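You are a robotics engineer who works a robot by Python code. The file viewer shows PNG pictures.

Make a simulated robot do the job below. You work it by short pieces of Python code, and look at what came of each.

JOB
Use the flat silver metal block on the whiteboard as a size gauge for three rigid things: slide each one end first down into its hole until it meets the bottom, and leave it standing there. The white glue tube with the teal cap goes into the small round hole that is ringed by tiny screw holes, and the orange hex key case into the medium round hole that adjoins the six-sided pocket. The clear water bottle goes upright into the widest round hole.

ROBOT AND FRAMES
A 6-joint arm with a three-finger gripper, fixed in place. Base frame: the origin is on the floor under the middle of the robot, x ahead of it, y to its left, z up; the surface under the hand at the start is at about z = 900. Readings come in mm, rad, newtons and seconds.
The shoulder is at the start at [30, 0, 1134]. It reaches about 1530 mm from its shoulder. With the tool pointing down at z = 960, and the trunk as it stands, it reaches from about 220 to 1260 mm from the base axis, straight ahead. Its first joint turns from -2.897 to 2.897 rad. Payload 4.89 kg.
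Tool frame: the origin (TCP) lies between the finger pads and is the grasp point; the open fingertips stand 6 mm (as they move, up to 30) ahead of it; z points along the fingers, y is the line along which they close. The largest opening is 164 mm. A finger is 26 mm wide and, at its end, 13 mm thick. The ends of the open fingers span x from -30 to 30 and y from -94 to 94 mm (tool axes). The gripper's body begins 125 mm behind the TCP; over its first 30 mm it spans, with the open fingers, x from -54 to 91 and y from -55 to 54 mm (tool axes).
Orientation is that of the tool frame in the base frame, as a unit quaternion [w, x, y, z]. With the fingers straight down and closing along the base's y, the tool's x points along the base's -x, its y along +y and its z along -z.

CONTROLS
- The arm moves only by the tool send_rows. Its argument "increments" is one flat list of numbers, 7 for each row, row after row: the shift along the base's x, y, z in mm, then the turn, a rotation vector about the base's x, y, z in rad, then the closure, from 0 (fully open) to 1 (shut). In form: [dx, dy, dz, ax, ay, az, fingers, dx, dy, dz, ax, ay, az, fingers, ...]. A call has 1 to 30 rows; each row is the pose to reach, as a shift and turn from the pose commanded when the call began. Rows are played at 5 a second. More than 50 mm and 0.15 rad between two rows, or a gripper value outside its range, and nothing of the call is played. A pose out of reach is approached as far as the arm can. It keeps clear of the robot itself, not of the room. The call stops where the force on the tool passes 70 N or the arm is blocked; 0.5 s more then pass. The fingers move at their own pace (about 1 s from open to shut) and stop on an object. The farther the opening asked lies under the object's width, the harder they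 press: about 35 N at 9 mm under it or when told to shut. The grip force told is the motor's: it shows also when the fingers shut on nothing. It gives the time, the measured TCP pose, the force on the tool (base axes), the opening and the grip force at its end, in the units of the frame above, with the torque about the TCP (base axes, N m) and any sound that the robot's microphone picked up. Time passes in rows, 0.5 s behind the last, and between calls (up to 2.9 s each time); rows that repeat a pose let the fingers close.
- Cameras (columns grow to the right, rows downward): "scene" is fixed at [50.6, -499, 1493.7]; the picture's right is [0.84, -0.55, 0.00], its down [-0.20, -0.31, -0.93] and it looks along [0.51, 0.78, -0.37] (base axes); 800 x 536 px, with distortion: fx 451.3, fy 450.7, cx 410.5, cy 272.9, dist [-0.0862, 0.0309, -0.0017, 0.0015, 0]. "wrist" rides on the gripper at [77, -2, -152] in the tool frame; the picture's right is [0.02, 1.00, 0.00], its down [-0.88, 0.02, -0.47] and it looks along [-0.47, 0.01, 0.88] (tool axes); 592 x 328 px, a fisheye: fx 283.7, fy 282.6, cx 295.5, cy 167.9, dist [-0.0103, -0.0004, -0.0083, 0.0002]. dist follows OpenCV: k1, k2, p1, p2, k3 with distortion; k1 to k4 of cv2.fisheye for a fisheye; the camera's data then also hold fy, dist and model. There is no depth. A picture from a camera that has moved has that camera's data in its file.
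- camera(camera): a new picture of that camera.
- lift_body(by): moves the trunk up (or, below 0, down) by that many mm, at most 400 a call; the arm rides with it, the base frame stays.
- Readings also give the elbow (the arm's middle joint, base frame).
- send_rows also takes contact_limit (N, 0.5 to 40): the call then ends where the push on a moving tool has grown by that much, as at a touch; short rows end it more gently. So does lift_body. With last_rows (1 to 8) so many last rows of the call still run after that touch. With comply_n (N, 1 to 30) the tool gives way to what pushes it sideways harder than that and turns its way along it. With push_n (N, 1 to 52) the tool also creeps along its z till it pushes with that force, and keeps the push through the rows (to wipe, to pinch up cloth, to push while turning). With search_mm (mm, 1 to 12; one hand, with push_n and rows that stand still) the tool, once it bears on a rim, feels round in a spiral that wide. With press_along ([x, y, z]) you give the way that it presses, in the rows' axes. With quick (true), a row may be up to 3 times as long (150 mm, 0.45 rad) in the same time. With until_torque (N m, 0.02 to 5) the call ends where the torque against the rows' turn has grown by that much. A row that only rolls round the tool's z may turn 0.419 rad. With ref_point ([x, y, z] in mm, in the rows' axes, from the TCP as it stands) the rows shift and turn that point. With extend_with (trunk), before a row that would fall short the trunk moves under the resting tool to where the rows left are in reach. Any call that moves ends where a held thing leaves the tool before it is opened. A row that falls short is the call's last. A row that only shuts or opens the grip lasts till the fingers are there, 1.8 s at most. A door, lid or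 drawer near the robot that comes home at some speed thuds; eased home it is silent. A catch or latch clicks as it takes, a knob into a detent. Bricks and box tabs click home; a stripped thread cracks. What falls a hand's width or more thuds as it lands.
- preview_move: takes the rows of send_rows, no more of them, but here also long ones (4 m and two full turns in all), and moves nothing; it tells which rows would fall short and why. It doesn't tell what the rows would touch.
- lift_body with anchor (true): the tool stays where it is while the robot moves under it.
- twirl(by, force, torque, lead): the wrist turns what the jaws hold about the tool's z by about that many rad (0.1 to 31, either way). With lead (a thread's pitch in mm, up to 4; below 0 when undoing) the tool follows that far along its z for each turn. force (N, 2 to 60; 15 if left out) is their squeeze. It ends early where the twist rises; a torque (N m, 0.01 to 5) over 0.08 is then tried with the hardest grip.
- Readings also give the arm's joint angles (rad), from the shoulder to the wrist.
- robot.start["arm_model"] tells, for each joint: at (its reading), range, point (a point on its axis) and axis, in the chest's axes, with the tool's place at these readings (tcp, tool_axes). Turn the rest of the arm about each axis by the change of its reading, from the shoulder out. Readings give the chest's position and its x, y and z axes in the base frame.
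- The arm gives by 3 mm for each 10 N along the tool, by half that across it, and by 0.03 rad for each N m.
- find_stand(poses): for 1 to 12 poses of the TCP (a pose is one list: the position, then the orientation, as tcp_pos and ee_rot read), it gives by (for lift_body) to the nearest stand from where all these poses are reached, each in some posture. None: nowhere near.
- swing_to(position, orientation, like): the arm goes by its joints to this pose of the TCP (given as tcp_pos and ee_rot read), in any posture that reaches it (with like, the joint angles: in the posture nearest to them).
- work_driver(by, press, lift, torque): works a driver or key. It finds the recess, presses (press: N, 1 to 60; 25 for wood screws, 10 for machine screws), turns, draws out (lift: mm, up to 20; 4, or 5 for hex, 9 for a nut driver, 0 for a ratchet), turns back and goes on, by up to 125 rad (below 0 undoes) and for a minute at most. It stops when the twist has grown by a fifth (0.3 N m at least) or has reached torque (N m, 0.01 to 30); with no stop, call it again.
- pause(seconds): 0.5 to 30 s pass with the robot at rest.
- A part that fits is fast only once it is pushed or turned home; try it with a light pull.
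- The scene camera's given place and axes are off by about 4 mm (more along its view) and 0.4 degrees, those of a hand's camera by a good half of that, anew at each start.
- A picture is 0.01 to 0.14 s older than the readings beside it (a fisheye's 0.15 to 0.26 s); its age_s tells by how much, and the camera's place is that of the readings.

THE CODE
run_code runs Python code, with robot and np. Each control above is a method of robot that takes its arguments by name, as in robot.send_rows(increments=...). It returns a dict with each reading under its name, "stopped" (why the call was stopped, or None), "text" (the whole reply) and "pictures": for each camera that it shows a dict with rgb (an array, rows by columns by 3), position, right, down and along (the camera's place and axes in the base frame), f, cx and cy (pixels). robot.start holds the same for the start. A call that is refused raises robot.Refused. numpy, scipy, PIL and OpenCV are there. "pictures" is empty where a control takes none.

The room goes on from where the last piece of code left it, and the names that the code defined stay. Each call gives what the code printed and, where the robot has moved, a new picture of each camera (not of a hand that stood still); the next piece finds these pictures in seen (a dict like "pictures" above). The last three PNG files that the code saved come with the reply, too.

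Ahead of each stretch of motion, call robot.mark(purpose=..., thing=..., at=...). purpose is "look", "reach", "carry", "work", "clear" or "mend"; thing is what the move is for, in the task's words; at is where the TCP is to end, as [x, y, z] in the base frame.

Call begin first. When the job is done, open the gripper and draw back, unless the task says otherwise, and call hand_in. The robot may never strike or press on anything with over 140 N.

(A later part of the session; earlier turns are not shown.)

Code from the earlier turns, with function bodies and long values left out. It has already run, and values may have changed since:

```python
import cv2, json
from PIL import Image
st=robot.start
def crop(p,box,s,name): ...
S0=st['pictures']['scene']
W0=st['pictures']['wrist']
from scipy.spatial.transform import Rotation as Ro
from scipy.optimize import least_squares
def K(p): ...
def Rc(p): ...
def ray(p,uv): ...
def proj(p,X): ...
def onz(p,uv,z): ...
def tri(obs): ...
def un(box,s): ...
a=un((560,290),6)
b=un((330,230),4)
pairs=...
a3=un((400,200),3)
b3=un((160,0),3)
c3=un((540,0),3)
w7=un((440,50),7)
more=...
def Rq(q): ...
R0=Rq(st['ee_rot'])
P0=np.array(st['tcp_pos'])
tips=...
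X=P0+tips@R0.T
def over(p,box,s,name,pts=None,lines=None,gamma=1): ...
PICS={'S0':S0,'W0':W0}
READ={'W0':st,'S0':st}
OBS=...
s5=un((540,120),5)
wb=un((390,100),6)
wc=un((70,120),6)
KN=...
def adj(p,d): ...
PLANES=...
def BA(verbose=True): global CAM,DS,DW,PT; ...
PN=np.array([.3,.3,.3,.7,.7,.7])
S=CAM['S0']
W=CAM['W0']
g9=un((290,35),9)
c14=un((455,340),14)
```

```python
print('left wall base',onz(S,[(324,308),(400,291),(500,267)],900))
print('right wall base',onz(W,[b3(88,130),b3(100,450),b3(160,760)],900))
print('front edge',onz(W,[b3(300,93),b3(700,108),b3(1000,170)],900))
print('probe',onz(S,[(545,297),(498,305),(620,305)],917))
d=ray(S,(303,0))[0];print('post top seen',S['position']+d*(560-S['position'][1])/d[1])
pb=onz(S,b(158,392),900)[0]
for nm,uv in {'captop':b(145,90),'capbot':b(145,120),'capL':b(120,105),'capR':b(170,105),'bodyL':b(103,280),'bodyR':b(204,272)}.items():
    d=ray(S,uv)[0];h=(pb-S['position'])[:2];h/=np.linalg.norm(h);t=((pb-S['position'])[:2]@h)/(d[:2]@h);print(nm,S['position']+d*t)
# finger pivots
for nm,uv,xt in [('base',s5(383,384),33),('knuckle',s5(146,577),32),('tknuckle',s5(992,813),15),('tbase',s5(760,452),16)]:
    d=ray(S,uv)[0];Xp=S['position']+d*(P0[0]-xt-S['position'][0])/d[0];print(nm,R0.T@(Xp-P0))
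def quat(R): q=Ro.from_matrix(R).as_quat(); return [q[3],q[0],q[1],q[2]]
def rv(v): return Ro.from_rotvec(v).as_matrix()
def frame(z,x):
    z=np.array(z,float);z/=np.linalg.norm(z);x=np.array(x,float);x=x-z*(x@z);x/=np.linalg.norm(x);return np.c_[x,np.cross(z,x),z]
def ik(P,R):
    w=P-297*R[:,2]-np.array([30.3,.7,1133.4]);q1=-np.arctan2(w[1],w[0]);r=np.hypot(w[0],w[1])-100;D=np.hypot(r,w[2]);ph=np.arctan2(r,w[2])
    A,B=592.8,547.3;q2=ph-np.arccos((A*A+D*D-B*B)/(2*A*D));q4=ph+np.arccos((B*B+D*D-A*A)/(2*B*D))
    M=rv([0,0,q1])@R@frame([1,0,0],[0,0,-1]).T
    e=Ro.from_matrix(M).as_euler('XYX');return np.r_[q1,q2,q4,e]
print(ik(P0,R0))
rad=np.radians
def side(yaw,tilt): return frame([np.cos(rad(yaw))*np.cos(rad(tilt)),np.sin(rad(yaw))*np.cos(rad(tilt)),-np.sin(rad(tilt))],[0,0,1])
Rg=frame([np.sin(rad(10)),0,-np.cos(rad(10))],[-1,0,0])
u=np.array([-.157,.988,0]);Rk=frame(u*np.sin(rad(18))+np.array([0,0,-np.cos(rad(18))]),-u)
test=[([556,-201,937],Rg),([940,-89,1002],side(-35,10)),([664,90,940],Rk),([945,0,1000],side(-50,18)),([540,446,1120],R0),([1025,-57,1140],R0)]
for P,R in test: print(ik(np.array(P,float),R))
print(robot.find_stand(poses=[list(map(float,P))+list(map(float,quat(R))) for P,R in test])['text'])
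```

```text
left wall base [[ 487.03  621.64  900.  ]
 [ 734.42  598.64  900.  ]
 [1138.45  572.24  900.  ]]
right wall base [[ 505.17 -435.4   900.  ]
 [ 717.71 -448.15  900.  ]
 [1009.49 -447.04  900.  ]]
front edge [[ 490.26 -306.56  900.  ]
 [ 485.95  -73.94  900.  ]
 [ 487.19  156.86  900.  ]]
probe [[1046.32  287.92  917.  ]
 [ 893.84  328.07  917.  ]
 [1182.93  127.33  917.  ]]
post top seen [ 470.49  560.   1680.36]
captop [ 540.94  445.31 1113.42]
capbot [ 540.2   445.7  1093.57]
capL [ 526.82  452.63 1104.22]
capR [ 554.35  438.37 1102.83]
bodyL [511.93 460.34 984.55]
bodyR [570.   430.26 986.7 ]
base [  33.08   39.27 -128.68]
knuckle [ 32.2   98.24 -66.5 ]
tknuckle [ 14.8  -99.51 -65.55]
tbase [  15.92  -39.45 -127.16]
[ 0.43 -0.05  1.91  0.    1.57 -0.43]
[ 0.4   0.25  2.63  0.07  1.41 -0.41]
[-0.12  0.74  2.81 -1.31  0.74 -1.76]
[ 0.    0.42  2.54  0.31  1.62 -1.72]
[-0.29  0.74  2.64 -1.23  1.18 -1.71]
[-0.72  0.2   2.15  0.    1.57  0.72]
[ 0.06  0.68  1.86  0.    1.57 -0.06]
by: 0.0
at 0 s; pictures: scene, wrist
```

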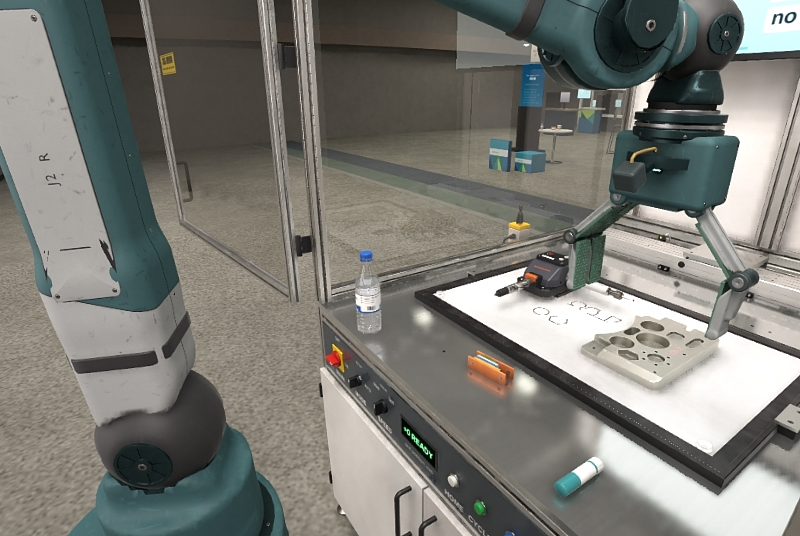

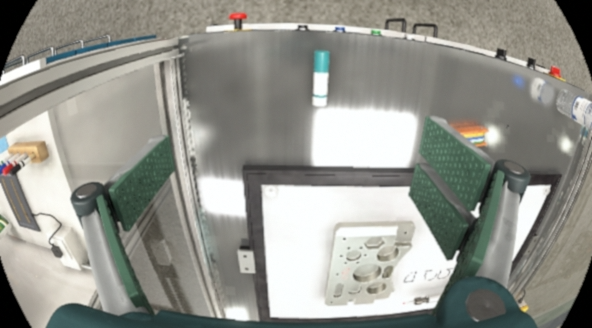

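```python
from scipy.interpolate import BSpline
CP=P0.copy();CR=R0.copy();CG=0.
def g_of(gap): return float(np.clip(1-gap/163.5,0,1))
def rows_of(poses): return [float(v) for P,R,g in poses for v in np.r_[P-CP,Ro.from_matrix(R@CR.T).as_rotvec(),g]]
def sm(t): t=np.clip(t,0,1); return t*t*(3-2*t)
def plan(P,R=None,g=None,via=(),rspan=(0,1),gspan=(0,1),v=42,w=.13,ramp=3):
    R=CR if R is None else R;g=CG if g is None else g
    C=np.array([CP,*via,P],float);k=min(len(C)-1,2 if len(C)>4 else 3)
    sp=BSpline(np.r_[[0]*k,np.linspace(0,1,len(C)-k+1),[1]*k],C,k)
    t=np.linspace(0,1,801);Q=sp(t);L=np.r_[0,np.cumsum(np.linalg.norm(np.diff(Q,axis=0),axis=1))];s=L/L[-1] if L[-1]>1e-6 else t
    r=Ro.from_matrix(R@CR.T).as_rotvec()
    fr=s if rspan==(0,1) else np.clip((s-rspan[0])/(rspan[1]-rspan[0]),0,1)
    if rspan!=(0,1): fr=.5*fr+.5*sm(fr)
    c=np.r_[0,np.cumsum(np.maximum(np.diff(L)/v,np.diff(fr)*np.linalg.norm(r)/w)+1e-9)]
    n=1
    while True:
        vel=np.minimum(1,np.minimum(np.arange(1,n+1),np.arange(n,0,-1))/(ramp+1))
        if vel.sum()>=c[-1]: break
        n+=1
    ci=np.cumsum(vel)/vel.sum()*c[-1];ti=np.interp(ci,c,t)
    return [(sp(x),rv(r*np.interp(x,t,fr))@CR,CG+(g-CG)*np.clip((np.interp(x,t,s)-gspan[0])/(gspan[1]-gspan[0]),0,1)) for x in ti]
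def send(poses,**kw):
    global CP,CR,CG,LAST
    LAST=r=robot.send_rows(increments=rows_of(poses),**kw)
    CP,CR,CG=np.array(poses[-1][0]),poses[-1][1].copy(),float(poses[-1][2])
    print(len(poses),'rows\n'+r['text']);print('err',np.array(r['tcp_pos'])-CP,1e3*Ro.from_matrix(Rq(r['ee_rot'])@CR.T).as_rotvec())
    if r['stopped']: CP=np.array(r['tcp_pos'])
    return r
Pg=np.array([555.8,-201,936.8])
robot.mark(purpose='reach',thing='white glue tube with the teal cap',at=Pg.tolist())
r=send(plan(Pg-55*Rg[:,2],Rg,g_of(55),via=[Pg-140*Rg[:,2]],gspan=(0,.8)))
```

```text
10 rows
time: 2.5
tcp_pos: [547.7, -199.8, 991.0]
ee_rot: [0.087, -0.001, 0.996, -0.002]
wrist_force: [0.4, 0.1, 0.1]
ft_torque: [0.03, -0.01, 0.0]
finger_gap: 54.8
finger_force: 0.1
joint angles: [0.403, 0.133, 0.0, 2.499, 0.066, 1.41, -0.412]
elbow: [103.3, -31.6, 1722.5]
joints allow a turn about the tool's z of: [3.316, -2.443]
trunk travel left (down, up): [-181.0, 209.0]
chest position: [0.4, 0.7, 1133.4]
chest axes: [[1.0, 0.0, -0.0001], [0.0, 1.0, 0.0], [0.0001, 0.0, 1.0]]
err [1.45 1.2  0.04] [-4.16  0.28  1.64]
at 2 s; pictures: scene, wrist
```

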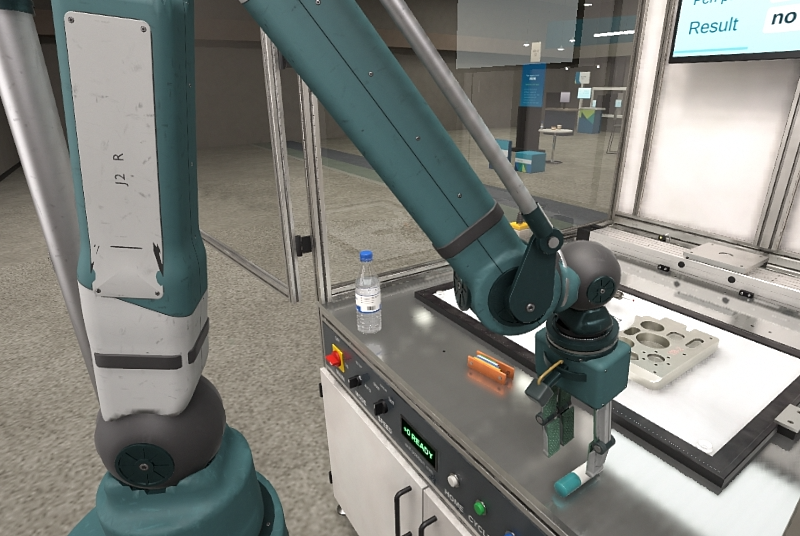

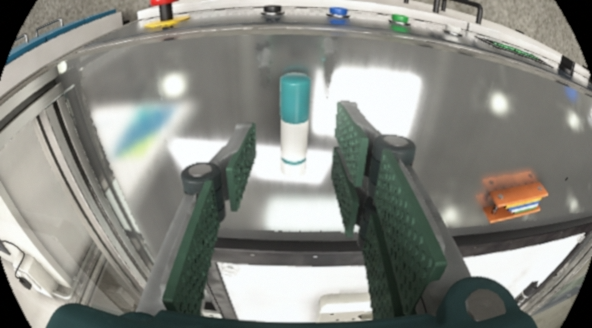

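```python
def keep(i,r=None):
    r=r or LAST
    PICS[f'W{i}']=seen['wrist'];PICS[f'S{i}']=seen['scene'];READ[f'W{i}']=r
    p=seen['wrist'];R=Rq(r['ee_rot']);print('cam in tool',R.T@(p['position']-r['tcp_pos']),1e3*Ro.from_matrix((R.T@Rc(p))@(R0.T@Rc(W0)).T).as_rotvec())
    return adj(seen['wrist'],DW),adj(seen['scene'],DS)
W1,S1=keep(1)
def circ(c,n,r,m=60):
    n=np.array(n,float);n/=np.linalg.norm(n);e=np.cross(n,[.3,.5,.81]);e/=np.linalg.norm(e);f=np.cross(n,e);t=np.linspace(0,2*np.pi,m)[:,None]
    return np.array(c)+r*(np.cos(t)*e+np.sin(t)*f)
def tipsX(r,zt=30):
    g=r['finger_gap']/2;T=np.array([[30,g,zt],[4,g,zt],[-4,g,zt],[-30,g,zt],[13,-g,zt],[-13,-g,zt]]);return np.array(r['tcp_pos'])+T@Rq(r['ee_rot']).T
L=[circ([x,-201,913.2],[1,0,0],13.2) for x in (523,561,620)]
over(W1,(220,55,370,195),7,'a.png',tipsX(r),L)
over(S1,(530,410,630,510),9,'b.png',tipsX(r),L)
crop(W1,(180,130,592,328),3,'c.png')
```

```text
cam in tool [  76.6    -1.9  -152.08] [-1.94  0.94 -0.31]
at 2 s; pictures: a.png, b.png, c.png
```

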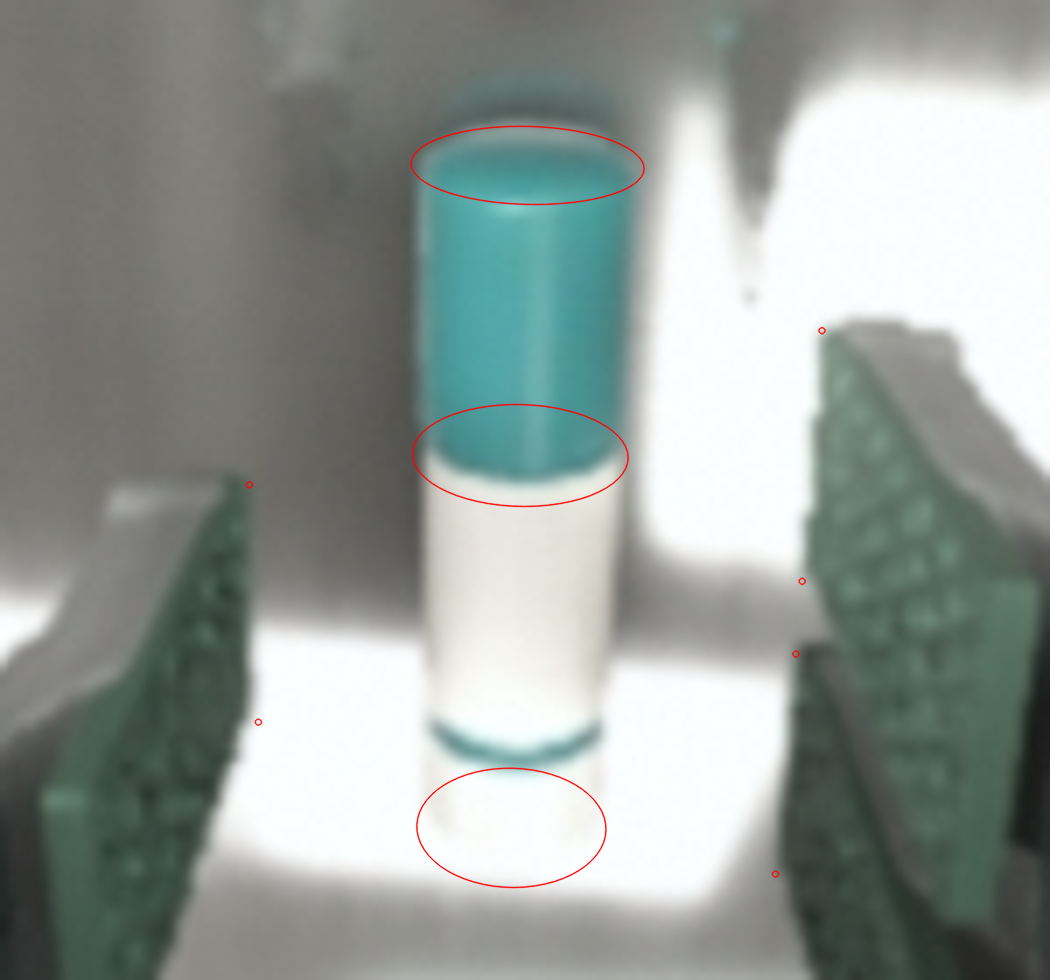

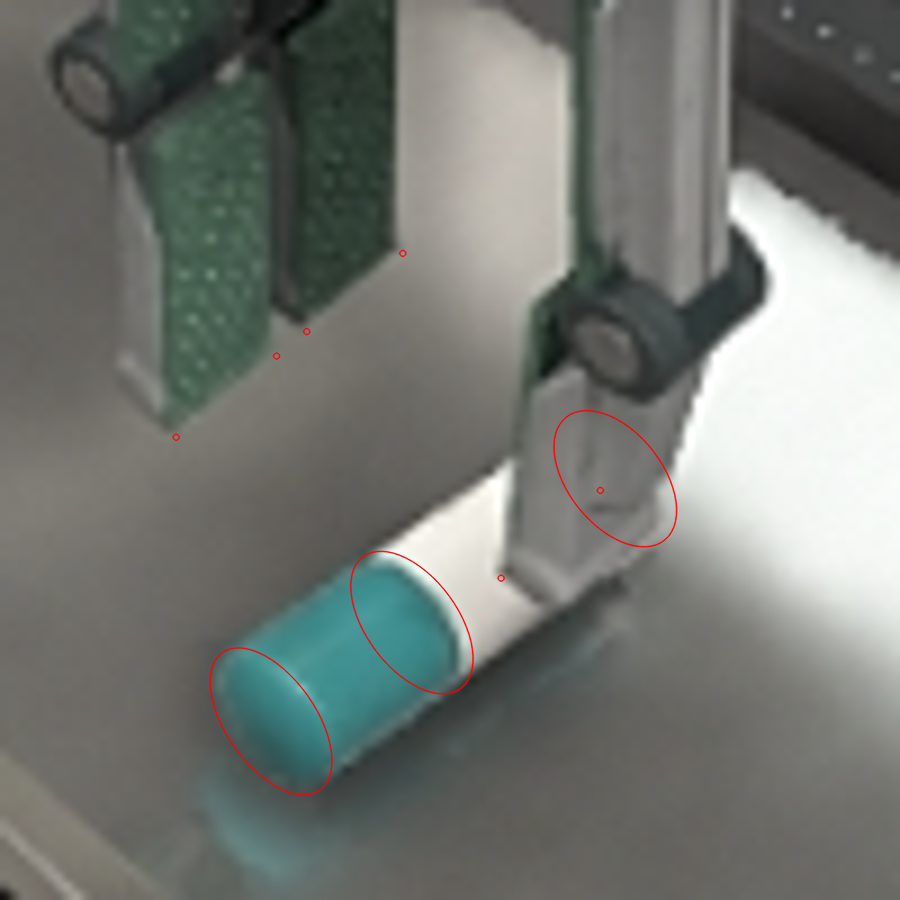

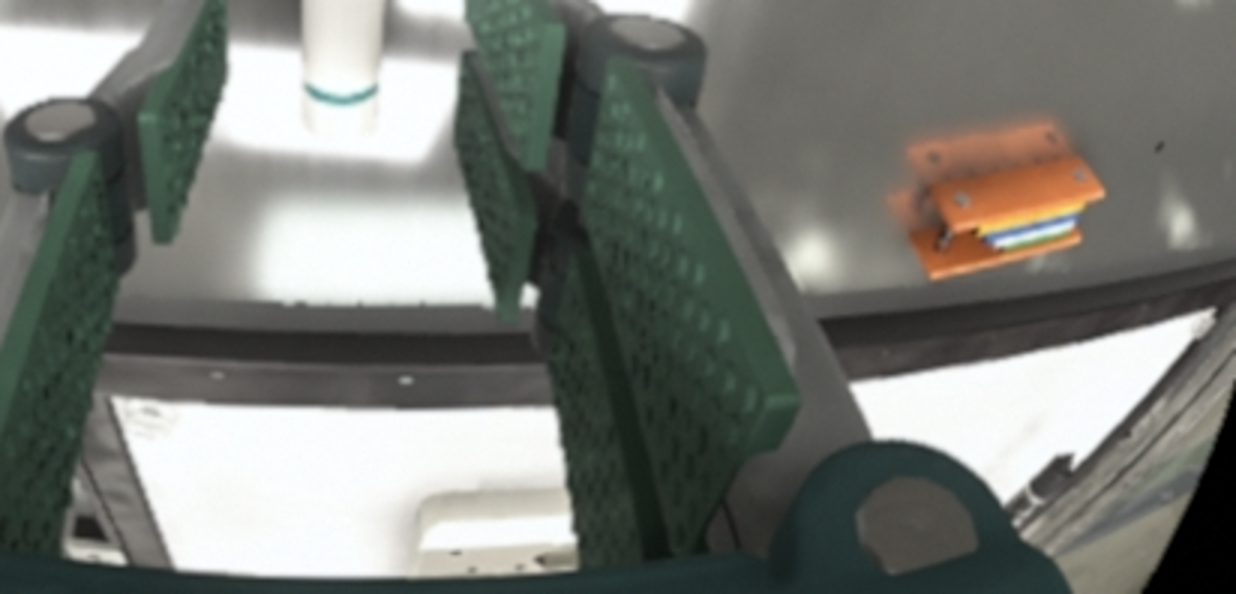

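```python
CT=np.array([76.6,-1.9,-152.1]);CRT=rv([-.001,.0005,0])@(R0.T@Rc(W0))
def toolpose(p):
    R=Rc(p)@CRT.T;return p['position']-R@CT,R
def tipsW(p,gap,zt=30):
    P,R=toolpose(p);g=gap/2;return P+np.array([[30,g,zt],[4,g,zt],[-4,g,zt],[-30,g,zt],[13,-g,zt],[-13,-g,zt]])@R.T
X=tipsW(W0,163.5,6);X1=tipsW(PICS['W1'],54.8,29.8)
w=un((220,55),7);s9=un((530,410),9);w3=un((180,130),3)
KN=[('S0',X[0],s5(166,849),.7),('S0',X[1],s5(227,829),.7),('S0',X[2],s5(246,819),.7),('S0',X[3],s5(302,803),.7),('S0',X[4],s5(829,1086),1.5),
('W0',X[0],wb(222,95),1),('W0',X[1],wb(180,318),1),('W0',X[2],wb(160,385),1),('W0',X[3],wb(114,572),1),('W0',X[4],wc(592,93),1),('W0',X[5],wc(630,300),1),
('S0',X1[0],s9(168,433),.5),('S0',X1[1],s9(269,351),.5),('S0',X1[2],s9(301,324),.5),('S0',X1[3],s9(397,247),.5),('S0',X1[4],s9(500,574),.7),
('W1',X1[0],w(822,330),1),('W1',X1[1],w(804,575),1),('W1',X1[2],w(797,648),1),('W1',X1[4],w(248,475),1)]
OBS+=[('W1','dot',w3(1159,147),.3),('W1','wb_fr',w3(109,396),.6),('W1','mag_r',w3(152,419),.8),('W1','wb_fl',w3(1219,307),.8),('W1','h1',w3(456,552),.3),('W1','s1',w3(472,570),.3),('W1','s2',w3(520,567),.3),
('W1','k_r1',w3(962,199),.3),('S0','k_r1',c14(626,532),.3),('W1','k_r2',w3(1080,175),.3),('S0','k_r2',c14(224,322),.3),
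('W1','k_a',w3(953,228),.6),('S0','k_a',c14(700,490),.5),('W1','k_b',w3(932,279),.6),('S0','k_b',c14(836,405),.5),('W1','k_c',w3(1082,241),.6),('S0','k_c',c14(322,143),.5),('W1','k_d',w3(1106,192),.6),('S0','k_d',c14(182,222),.5)]
PLANES+=[(['k_a','k_b','k_c','k_d'],None,.2),(['k_r1','k_r2'],None,.2)]
BA()
W1=CAM['W1'];S=CAM['S0']
print(onz(W1,[w(418,200),w(638,200),w(420,440),w(624,445),w(428,722),w(604,724)],912.5))
print(tri([(W1,w(522,443)),(CAM['W0'],g9(281,332)),(S,s9(400,630))]))
print(onz(CAM['W0'],[g9(288,140),g9(266,645)],924))
```

```text
cost 16.50683779126533 n 104 DS [  0.25   4.48   2.94 -10.84   2.36   6.8 ] DW [ 0.53  0.32 -0.49 -2.12  0.33 -0.03] sd [0.53 0.53 0.68 2.29 2.13 2.09]
big [1030.83  -55.44  940.72] [2.7  1.86 1.18] [('S0', [-0.1, -0.0]), ('W0', [-0.1, 0.0])]
clamp [ 990.61 -358.09  923.26] [2.83 1.2  1.87] [('S0', [-0.0, 0.0]), ('W0', [-0.0, 0.0])]
dot [636.6  245.23 897.91] [1.51 2.2  1.44] [('S0', [0.0, -0.1]), ('W0', [-0.2, 0.1]), ('W1', [0.2, -0.1])]
fr_fr [ 758.5  -343.73  911.3 ] [2.48 0.95 2.45] [('S0', [0.1, -0.0]), ('W0', [0.1, -0.1])]
h1 [ 909.42 -129.62  940.7 ] [1.64 1.07 1.17] [('S0', [-0.0, 0.1]), ('W0', [0.1, -0.0]), ('W1', [-0.1, 0.1])]
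h2 [1031.36 -131.45  940.72] [2.12 1.43 1.18] [('S0', [0.1, 0.0]), ('W0', [0.1, -0.1])]
h3 [912.28  21.7  923.86] [3.34 2.29 2.8 ] [('S0', [0.0, 0.0]), ('W0', [0.0, -0.0])]
k_a [656.96  58.55 927.84] [2.9  3.16 2.66] [('W1', [0.4, -0.1]), ('S0', [0.5, 0.0])]
k_b [689.71  64.44 927.86] [3.25 3.23 2.66] [('W1', [-0.3, -0.1]), ('S0', [-0.2, -0.2])]
k_c [673.41 166.9  927.86] [3.08 4.07 2.66] [('W1', [-0.3, 0.3]), ('S0', [-0.4, 0.2])]
k_d [639.84 160.92 927.85] [2.77 3.92 2.65] [('W1', [0.2, 0.1]), ('S0', [0.1, 0.1])]
k_r1 [655.42  72.66 912.27] [2.35 2.66 2.33] [('W1', [0.1, 0.1]), ('S0', [0.0, 0.2])]
k_r2 [642.48 152.99 912.28] [2.28 3.21 2.32] [('W1', [-0.1, 0.0]), ('S0', [-0.1, -0.0])]
mag_l [805.15 483.26 919.25] [3.29 4.88 2.02] [('S0', [-0.0, 0.6]), ('W0', [0.3, 0.3])]
mag_r [ 800.37 -289.04  919.2 ] [2.47 1.   1.92] [('S0', [-0.7, 0.2]), ('W0', [-0.0, 0.7]), ('W1', [-0.9, 0.0])]
med [963.04 -16.02 940.72] [2.4  1.8  1.18] [('S0', [-0.0, 0.0]), ('W0', [-0.0, 0.0])]
med2 [1098.29  -15.38  940.72] [3.15 2.15 1.18] [('S0', [0.1, -0.0]), ('W0', [0.1, -0.1])]
ruby [1174.28   86.46  951.27] [8.9  4.78 5.19] [('S0', [0.1, -0.0]), ('W0', [0.1, -0.0])]
s1 [ 938.85 -115.82  940.74] [1.77 1.16 1.17] [('S0', [0.1, -0.1]), ('W0', [0.0, 0.0]), ('W1', [0.0, -0.2])]
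s2 [938.74 -86.6  940.72] [1.8  1.21 1.17] [('S0', [0.1, -0.1]), ('W0', [0.1, -0.1]), ('W1', [-0.1, -0.0])]
s3 [964.02 -72.29 940.73] [1.87 1.36 1.18] [('S0', [0.0, 0.1]), ('W0', [0.1, 0.0])]
s4 [989.64 -87.1  940.72] [1.97 1.39 1.18] [('S0', [0.0, -0.1]), ('W0', [-0.0, -0.1])]
s5 [ 989.64 -116.7   940.72] [1.94 1.34 1.18] [('S0', [-0.0, 0.0]), ('W0', [-0.0, 0.0])]
s6 [ 964.32 -130.21  940.71] [1.83 1.27 1.18] [('S0', [0.0, -0.1]), ('W0', [0.0, -0.1])]
small [ 964.39 -101.    940.72] [1.85 1.32 1.18] [('S0', [-0.2, -0.0]), ('W0', [-0.2, 0.1])]
wb_fl [789.38 502.03 914.12] [2.98 4.72 1.66] [('S0', [-0.3, -0.5]), ('W0', [-0.4, -0.0]), ('W1', [-0.6, -0.4])]
wb_fr [ 790.74 -308.69  914.03] [1.92 0.9  1.55] [('S0', [-0.3, 0.2]), ('W0', [0.1, 0.1]), ('W1', [-0.2, 0.2])]
[[ 529.04 -213.39  912.5 ]
 [ 528.38 -188.14  912.5 ]
 [ 560.83 -213.26  912.5 ]
 [ 560.86 -188.24  912.5 ]
 [ 603.93 -212.51  912.5 ]
 [ 603.57 -188.8   912.5 ]]
(array([ 562.16, -200.35,  909.11]), [[0.5, -0.6], [-0.0, -0.0], [0.4, -0.1]])
[[ 523.32 -201.9   924.  ]
 [ 621.55 -201.68  924.  ]]
at 2 s; pictures: none, as the robot has not moved
```

```python
Pg=np.array([557,-201.3,935.8])
r=send(plan(Pg,v=14,ramp=1),contact_limit=4)
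if not r['stopped']: r=send([(CP,CR,g_of(14))])
```

```text
6 rows
time: 5.6
tcp_pos: [558.1, -201.6, 934.4]
ee_rot: [0.086, -0.002, 0.996, -0.001]
wrist_force: [-0.3, -0.1, -0.2]
ft_torque: [0.02, 0.03, 0.02]
finger_gap: 54.8
finger_force: 0.0
joint angles: [0.4, 0.262, 0.0, 2.639, 0.066, 1.412, -0.408]
elbow: [170.1, -60.3, 1706.0]
joints allow a turn about the tool's z of: [3.316, -2.618]
trunk travel left (down, up): [-181.0, 209.0]
chest position: [0.3, 0.7, 1133.4]
chest axes: [[1.0, 0.0, 0.0], [0.0, 1.0, 0.0], [0.0, 0.0, 1.0]]
stopped in row 6: the force on the tool changed by as much as was asked; the commanded pose now lies on the row's line, as far along as the tool got
err [ 1.1 -0.3 -1.4] [-2.34  2.27  3.81]
at 6 s; pictures: scene, wrist
```

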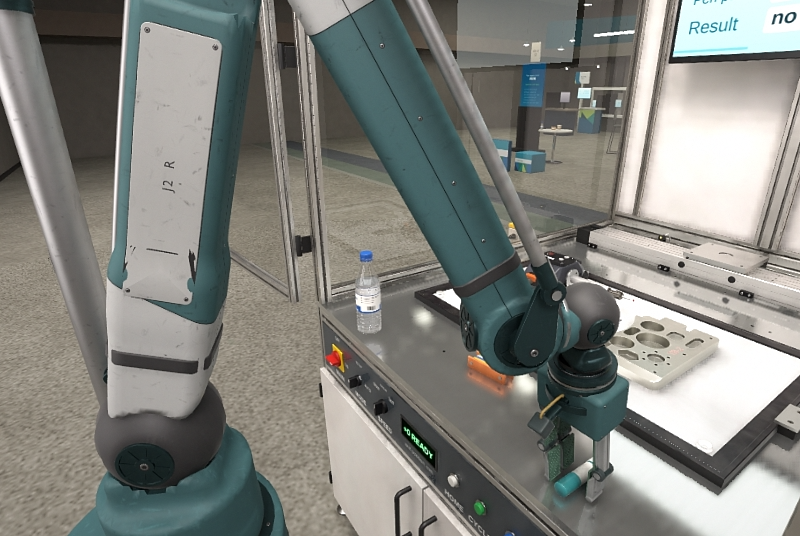

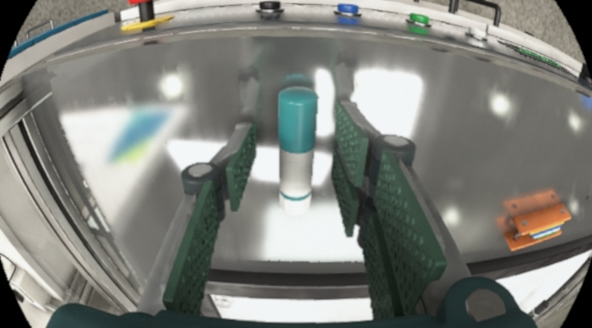

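```python
W2,S2=keep(2);print(toolpose(PICS['W2'])[0],toolpose(PICS['W1'])[0])
CP=np.array([557,-201.3,935.0])
r=send([(CP+[0,0,1.5],CR,g_of(14))])
```

```text
cam in tool [  76.87   -1.63 -151.52] [-0.5   2.16  1.76]
[ 557.71 -201.54  933.61] [ 547.65 -199.63  990.93]
1 rows
time: 6.4
tcp_pos: [556.9, -201.0, 935.7]
ee_rot: [0.086, -0.002, 0.996, -0.001]
wrist_force: [-0.4, 0.0, -1.3]
ft_torque: [-0.01, 0.03, -0.01]
finger_gap: 25.4
finger_force: 31.6
joint angles: [0.4, 0.258, 0.0, 2.634, 0.066, 1.412, -0.408]
elbow: [168.2, -60.7, 1707.1]
joints allow a turn about the tool's z of: [3.316, -2.618]
trunk travel left (down, up): [-181.0, 209.0]
chest position: [0.3, 0.7, 1133.4]
chest axes: [[1.0, 0.0, 0.0], [0.0, 1.0, 0.0], [0.0, 0.0, 1.0]]
err [-0.1  0.3 -0.8] [-2.34  2.27  3.81]
at 6 s; pictures: scene, wrist
```

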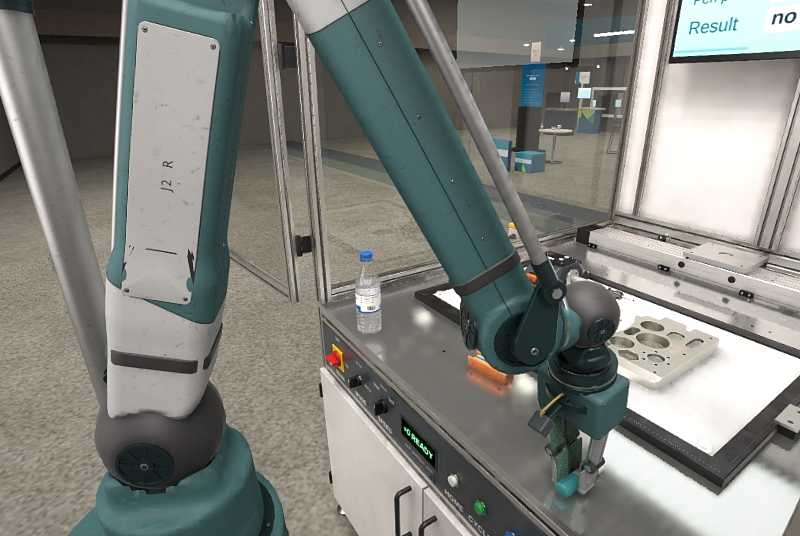

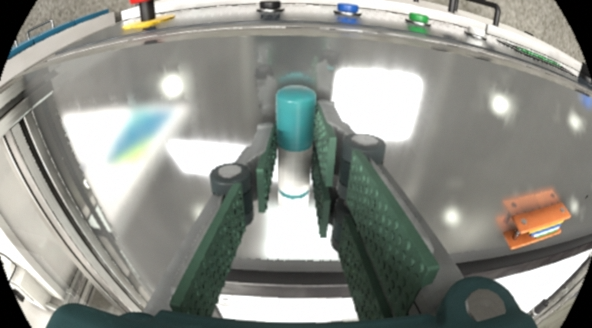

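```python
W3,S3=keep(3);P3,R3=toolpose(PICS['W3']);print(P3)
L=[circ([x,-200.6,912.5],[1,0,0],12.7) for x in (525.5,560,604,619)]
over(W2,(245,70,345,225),6,'a.png',tipsW(PICS['W2'],54.8),L,gamma=3)
L=[circ([x,-201.5,912.5],[1,0,0],12.7) for x in (525.5,560,604,619)]
over(W3,(245,70,345,225),6,'b.png',tipsW(PICS['W3'],25.4),L,gamma=1.5)
over(CAM['S0'],(545,445,620,505),12,'c.png',None,L)
```

```text
cam in tool [  75.36   -1.84 -152.06] [-1.75  2.31  0.49]
[ 557.88 -200.86  935.7 ]
at 6 s; pictures: a.png, b.png, c.png
```

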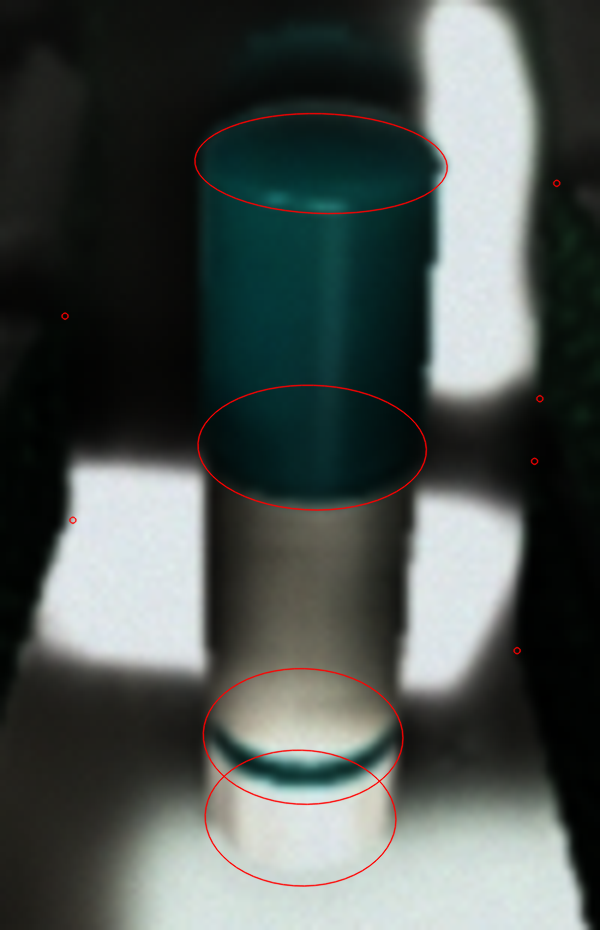

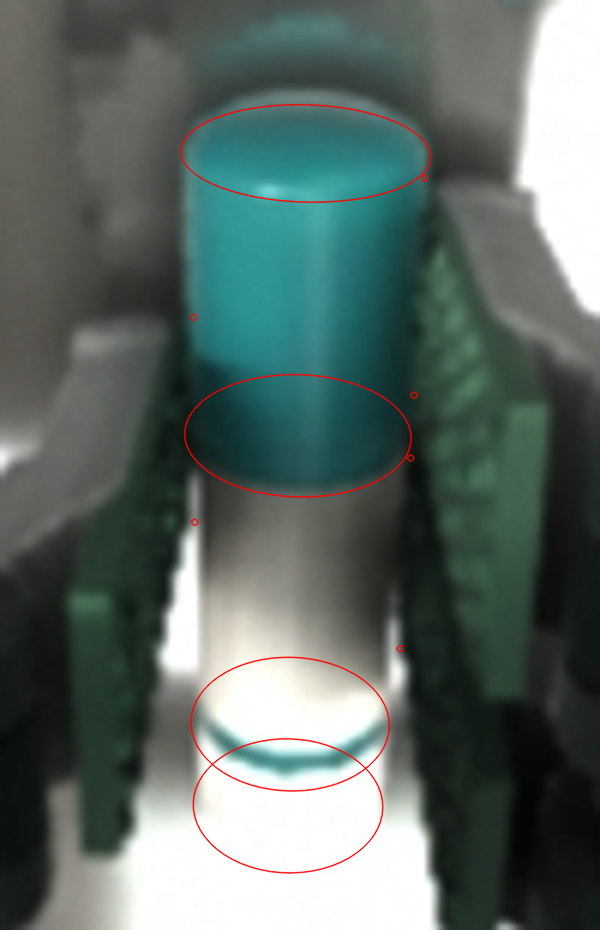

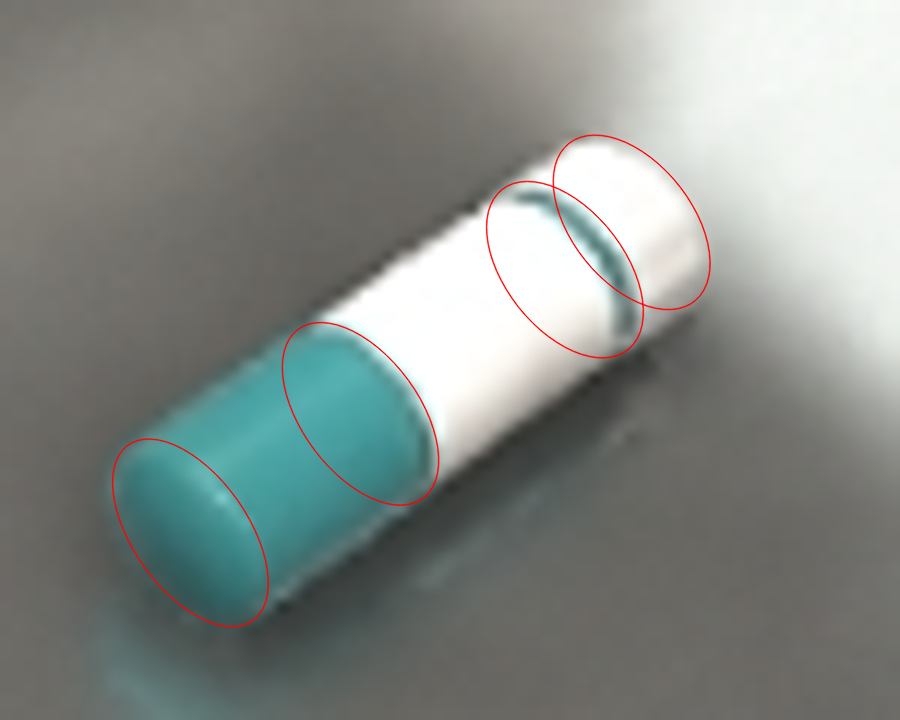

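```python
Bt=R3.T@(np.array([618,-201.2,911.5])-P3);At=R3.T@np.array([1,0,0]);print(Bt,At)
Rp=side(-35,10);H=PT['small']
Ph=H+[0,0,38]-Rp@Bt
pl=plan(Ph,Rp,via=[CP+[0,0,150],Ph+[-90,0,70]],rspan=(.06,.93))
def check(pl,pts):
    for P,R,g in pl: print(P,ik(P,R),'wrist',P-297*R[:,2],'obj',[np.round(P+R@q).tolist() for q in pts])
check(pl,[Bt])
print(robot.preview_move(increments=rows_of(pl))['text'])
```

```text
[-55.14  -0.52  34.04] [-0.99 -0.    0.17]
[ 557.47 -201.12  946.69] [ 0.4   0.23  2.61  0.07  1.41 -0.41] wrist [ 505.9  -201.12 1239.17] obj [[618.0, -202.0, 923.0]]
[ 561.32 -199.66  966.52] [ 0.39  0.2   2.55  0.06  1.41 -0.4 ] wrist [ 510.13 -198.64 1259.08] obj [[621.0, -200.0, 942.0]]
[ 570.9  -196.07  988.49] [ 0.35  0.16  2.49 -0.    1.41 -0.42] wrist [ 525.17 -179.06 1281.45] obj [[631.0, -194.0, 963.0]]
[ 585.84 -190.52 1008.52] [ 0.29  0.15  2.44 -0.09  1.4  -0.45] wrist [ 545.71 -151.75 1300.23] obj [[644.0, -186.0, 981.0]]
[ 601.32 -184.85 1022.86] [ 0.23  0.14  2.41 -0.17  1.4  -0.48] wrist [ 564.83 -124.09 1311.28] obj [[659.0, -177.0, 993.0]]
[ 616.72 -179.26 1033.8 ] [ 0.17  0.15  2.4  -0.26  1.41 -0.51] wrist [ 581.84  -96.68 1316.95] obj [[672.0, -170.0, 1002.0]]
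[ 631.87 -173.83 1042.48] [ 0.12  0.16  2.39 -0.34  1.41 -0.55] wrist [ 596.54  -69.91 1318.45] obj [[686.0, -162.0, 1008.0]]
[ 646.76 -168.55 1049.54] [ 0.08  0.18  2.39 -0.43  1.41 -0.6 ] wrist [ 608.95  -44.12 1316.56] obj [[699.0, -155.0, 1013.0]]
[ 661.44 -163.4  1055.39] [ 0.03  0.2   2.4  -0.51  1.41 -0.65] wrist [ 619.12  -19.63 1311.8 ] obj [[711.0, -149.0, 1016.0]]
[ 675.96 -158.37 1060.27] [-0.    0.22  2.41 -0.59  1.41 -0.71] wrist [ 627.21    3.28 1304.61] obj [[723.0, -143.0, 1018.0]]
[ 690.39 -153.43 1064.37] [-0.04  0.25  2.43 -0.66  1.4  -0.77] wrist [ 633.36   24.35 1295.34] obj [[735.0, -138.0, 1020.0]]
[ 704.79 -148.56 1067.79] [-0.07  0.27  2.45 -0.74  1.39 -0.83] wrist [ 637.78   43.34 1284.34] obj [[747.0, -134.0, 1021.0]]
[ 719.23 -143.75 1070.62] [-0.1   0.3   2.47 -0.81  1.37 -0.9 ] wrist [ 640.71   60.04 1271.9 ] obj [[759.0, -129.0, 1021.0]]
[ 733.79 -138.97 1072.91] [-0.12  0.32  2.5  -0.88  1.35 -0.97] wrist [ 642.38   74.28 1258.33] obj [[771.0, -126.0, 1021.0]]
[ 748.53 -134.2  1074.69] [-0.14  0.35  2.53 -0.94  1.32 -1.05] wrist [ 643.09   85.93 1243.9 ] obj [[783.0, -122.0, 1021.0]]
[ 763.57 -129.44 1075.97] [-0.15  0.38  2.56 -1.    1.28 -1.12] wrist [ 643.16   94.9  1228.89] obj [[796.0, -120.0, 1020.0]]
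[ 779.   -124.65 1076.74] [-0.16  0.4   2.59 -1.06  1.24 -1.2 ] wrist [ 642.94  101.14 1213.55] obj [[809.0, -117.0, 1020.0]]
[ 794.97 -119.81 1076.96] [-0.17  0.43  2.62 -1.11  1.18 -1.28] wrist [ 642.81  104.65 1198.08] obj [[822.0, -115.0, 1018.0]]
[ 811.67 -114.91 1076.55] [-0.17  0.46  2.65 -1.16  1.12 -1.36] wrist [ 643.22  105.48 1182.67] obj [[837.0, -113.0, 1017.0]]
[ 829.37 -109.91 1075.38] [-0.17  0.49  2.68 -1.21  1.05 -1.44] wrist [ 644.7   103.71 1167.42] obj [[853.0, -111.0, 1015.0]]
[ 848.48 -104.78 1073.21] [-0.16  0.52  2.7  -1.24  0.98 -1.53] wrist [ 647.93   99.51 1152.3 ] obj [[871.0, -109.0, 1013.0]]
[ 869.73  -99.47 1069.53] [-0.15  0.55  2.73 -1.28  0.9  -1.61] wrist [ 653.88   93.03 1137.04] obj [[891.0, -107.0, 1009.0]]
[ 894.62  -93.99 1063.18] [-0.13  0.59  2.75 -1.3   0.81 -1.7 ] wrist [ 664.3    84.5  1120.64] obj [[915.0, -105.0, 1003.0]]
[ 918.23  -89.88 1054.35] [-0.12  0.63  2.76 -1.31  0.75 -1.76] wrist [ 678.64   77.89 1105.93] obj [[938.0, -103.0, 994.0]]
[ 936.13  -87.96 1044.79] [-0.12  0.66  2.75 -1.31  0.75 -1.76] wrist [ 696.54   79.8  1096.36] obj [[956.0, -101.0, 985.0]]
[ 944.47  -87.68 1038.93] [-0.12  0.67  2.75 -1.31  0.74 -1.76] wrist [ 704.88   80.08 1090.5 ] obj [[964.0, -101.0, 979.0]]
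every row is in reach
at 6 s; pictures: scene, wrist
```

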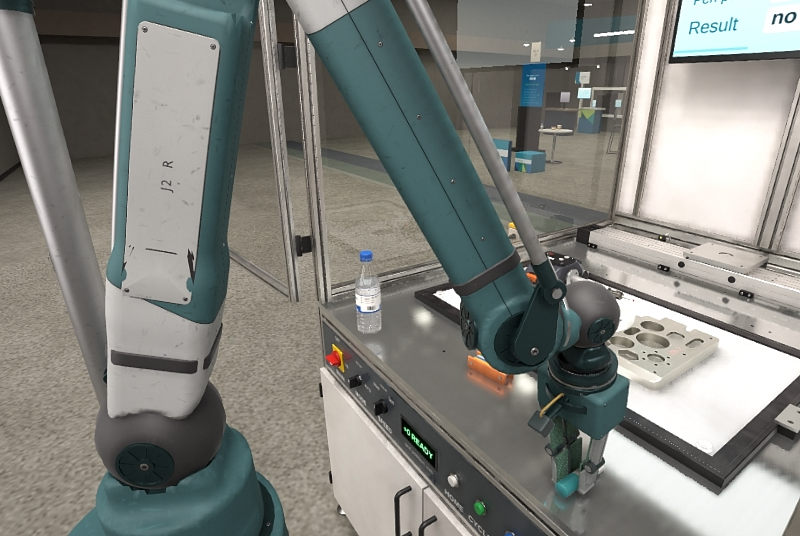

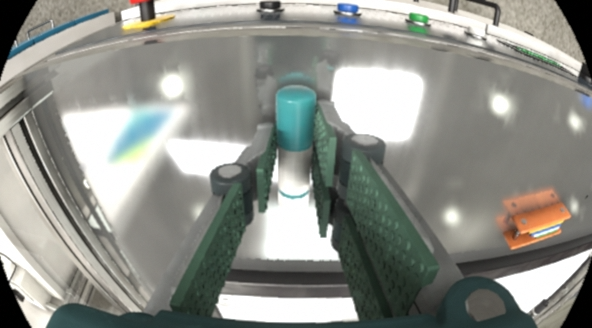

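```python
robot.mark(purpose='carry',thing='white glue tube with the teal cap',at=(H+[0,0,-6]-Rp@Bt).tolist())
r=send(pl)
```

```text
26 rows
time: 8.9
tcp_pos: [667.8, -163.0, 1056.6]
ee_rot: [-0.017, -0.324, 0.907, -0.27]
wrist_force: [0.2, -0.1, -0.6]
ft_torque: [0.0, 0.0, -0.01]
finger_gap: 15.0
finger_force: 0.0
joint angles: [0.024, 0.211, 0.0, 2.398, -0.527, 1.412, -0.667]
elbow: [158.1, -3.5, 1713.0]
joints allow a turn about the tool's z of: [3.665, -2.269]
trunk travel left (down, up): [-181.0, 209.0]
chest position: [0.5, 0.7, 1133.4]
chest axes: [[1.0, 0.0, -0.0002], [0.0, 1.0, 0.0], [0.0002, 0.0, 1.0]]
stopped in row 10: the held thing left the tool; the commanded pose is now the measured one
err [-276.67  -75.32   17.67] [ 1253.39  -391.74 -1258.48]
at 9 s; pictures: scene, wrist
```

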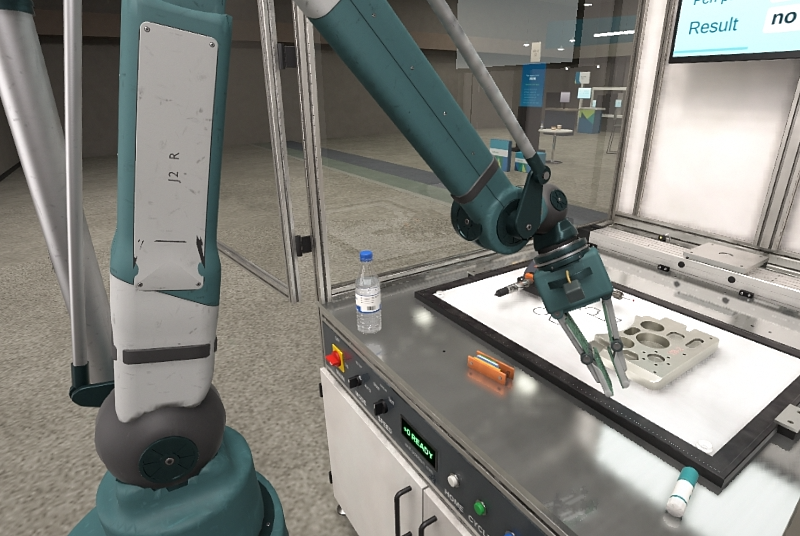

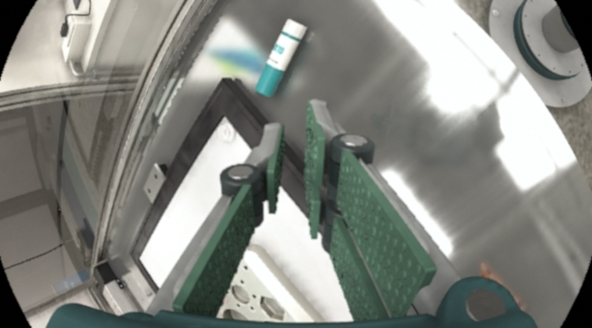

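```python
W4,S4=keep(4);P4,R4=toolpose(PICS['W4']);print(P4)
CP=P4.copy();CR=R4.copy()
rs=robot.camera(camera='scene');rw=robot.camera(camera='wrist');print(rw['text'])
S4b=adj(rs['pictures']['scene'],DS);W4b=adj(rw['pictures']['wrist'],DW)
print(np.abs(S4b['rgb'][455:525,655:710].astype(int)-S4['rgb'][455:525,655:710]).mean())
crop(S4b,(640,440,750,530),10,'a.png');over(W4b,(200,0,380,250),4,'b.png',tipsW(PICS['W4'],15,28.8));crop(S4b,(540,280,660,410),8,'c.png')
```

```text
cam in tool [  76.24   -3.03 -152.13] [-1.72 -0.33  3.28]
[ 668.94 -163.49 1057.18]
taken
17.584502164502165
at 11 s; pictures: a.png, b.png, c.png
```

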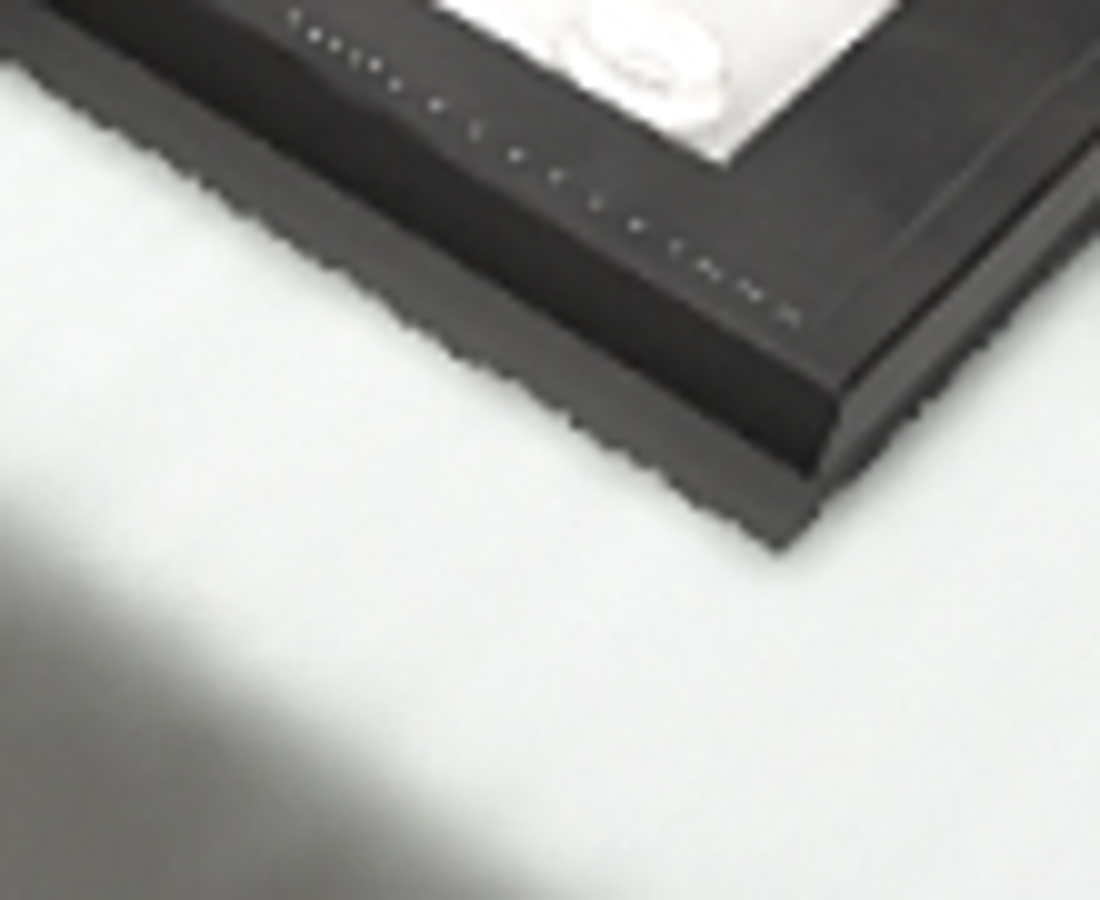

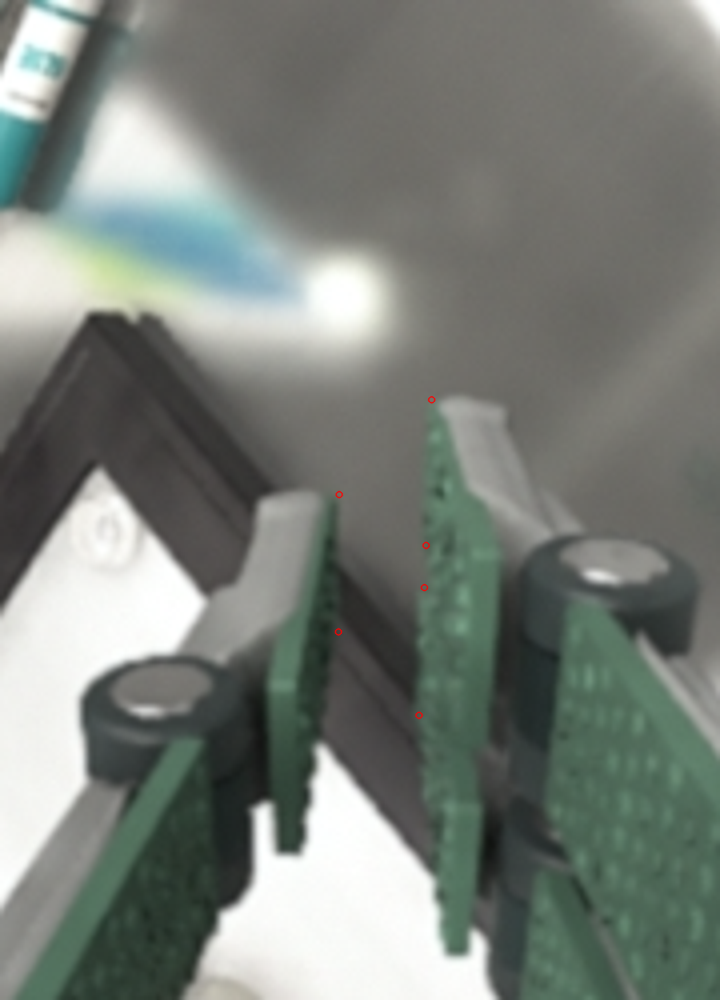

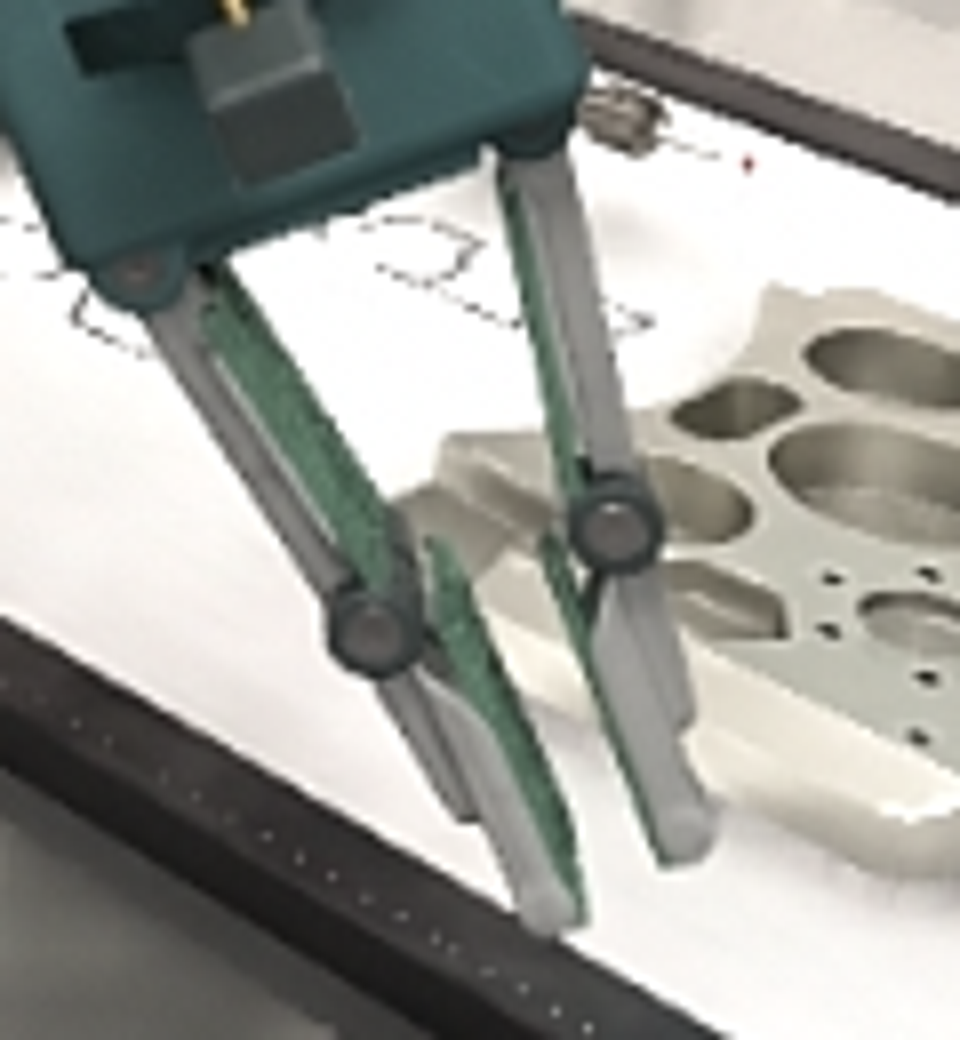

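```python
rs=robot.camera(camera='scene');rw=robot.camera(camera='wrist')
S4c=adj(rs['pictures']['scene'],DS);W4c=adj(rw['pictures']['wrist'],DW)
print(np.abs(W4c['rgb'][0:70,180:250].astype(int)-W4b['rgb'][0:70,180:250]).mean())
crop(S4c,(500,300,800,536),3,'a.png');crop(W4c,(0,0,592,328),2,'b.png');crop(W4c,(130,0,270,110),8,'c.png')
```

```text
9.620748299319727
at 11 s; pictures: a.png, b.png, c.png
```

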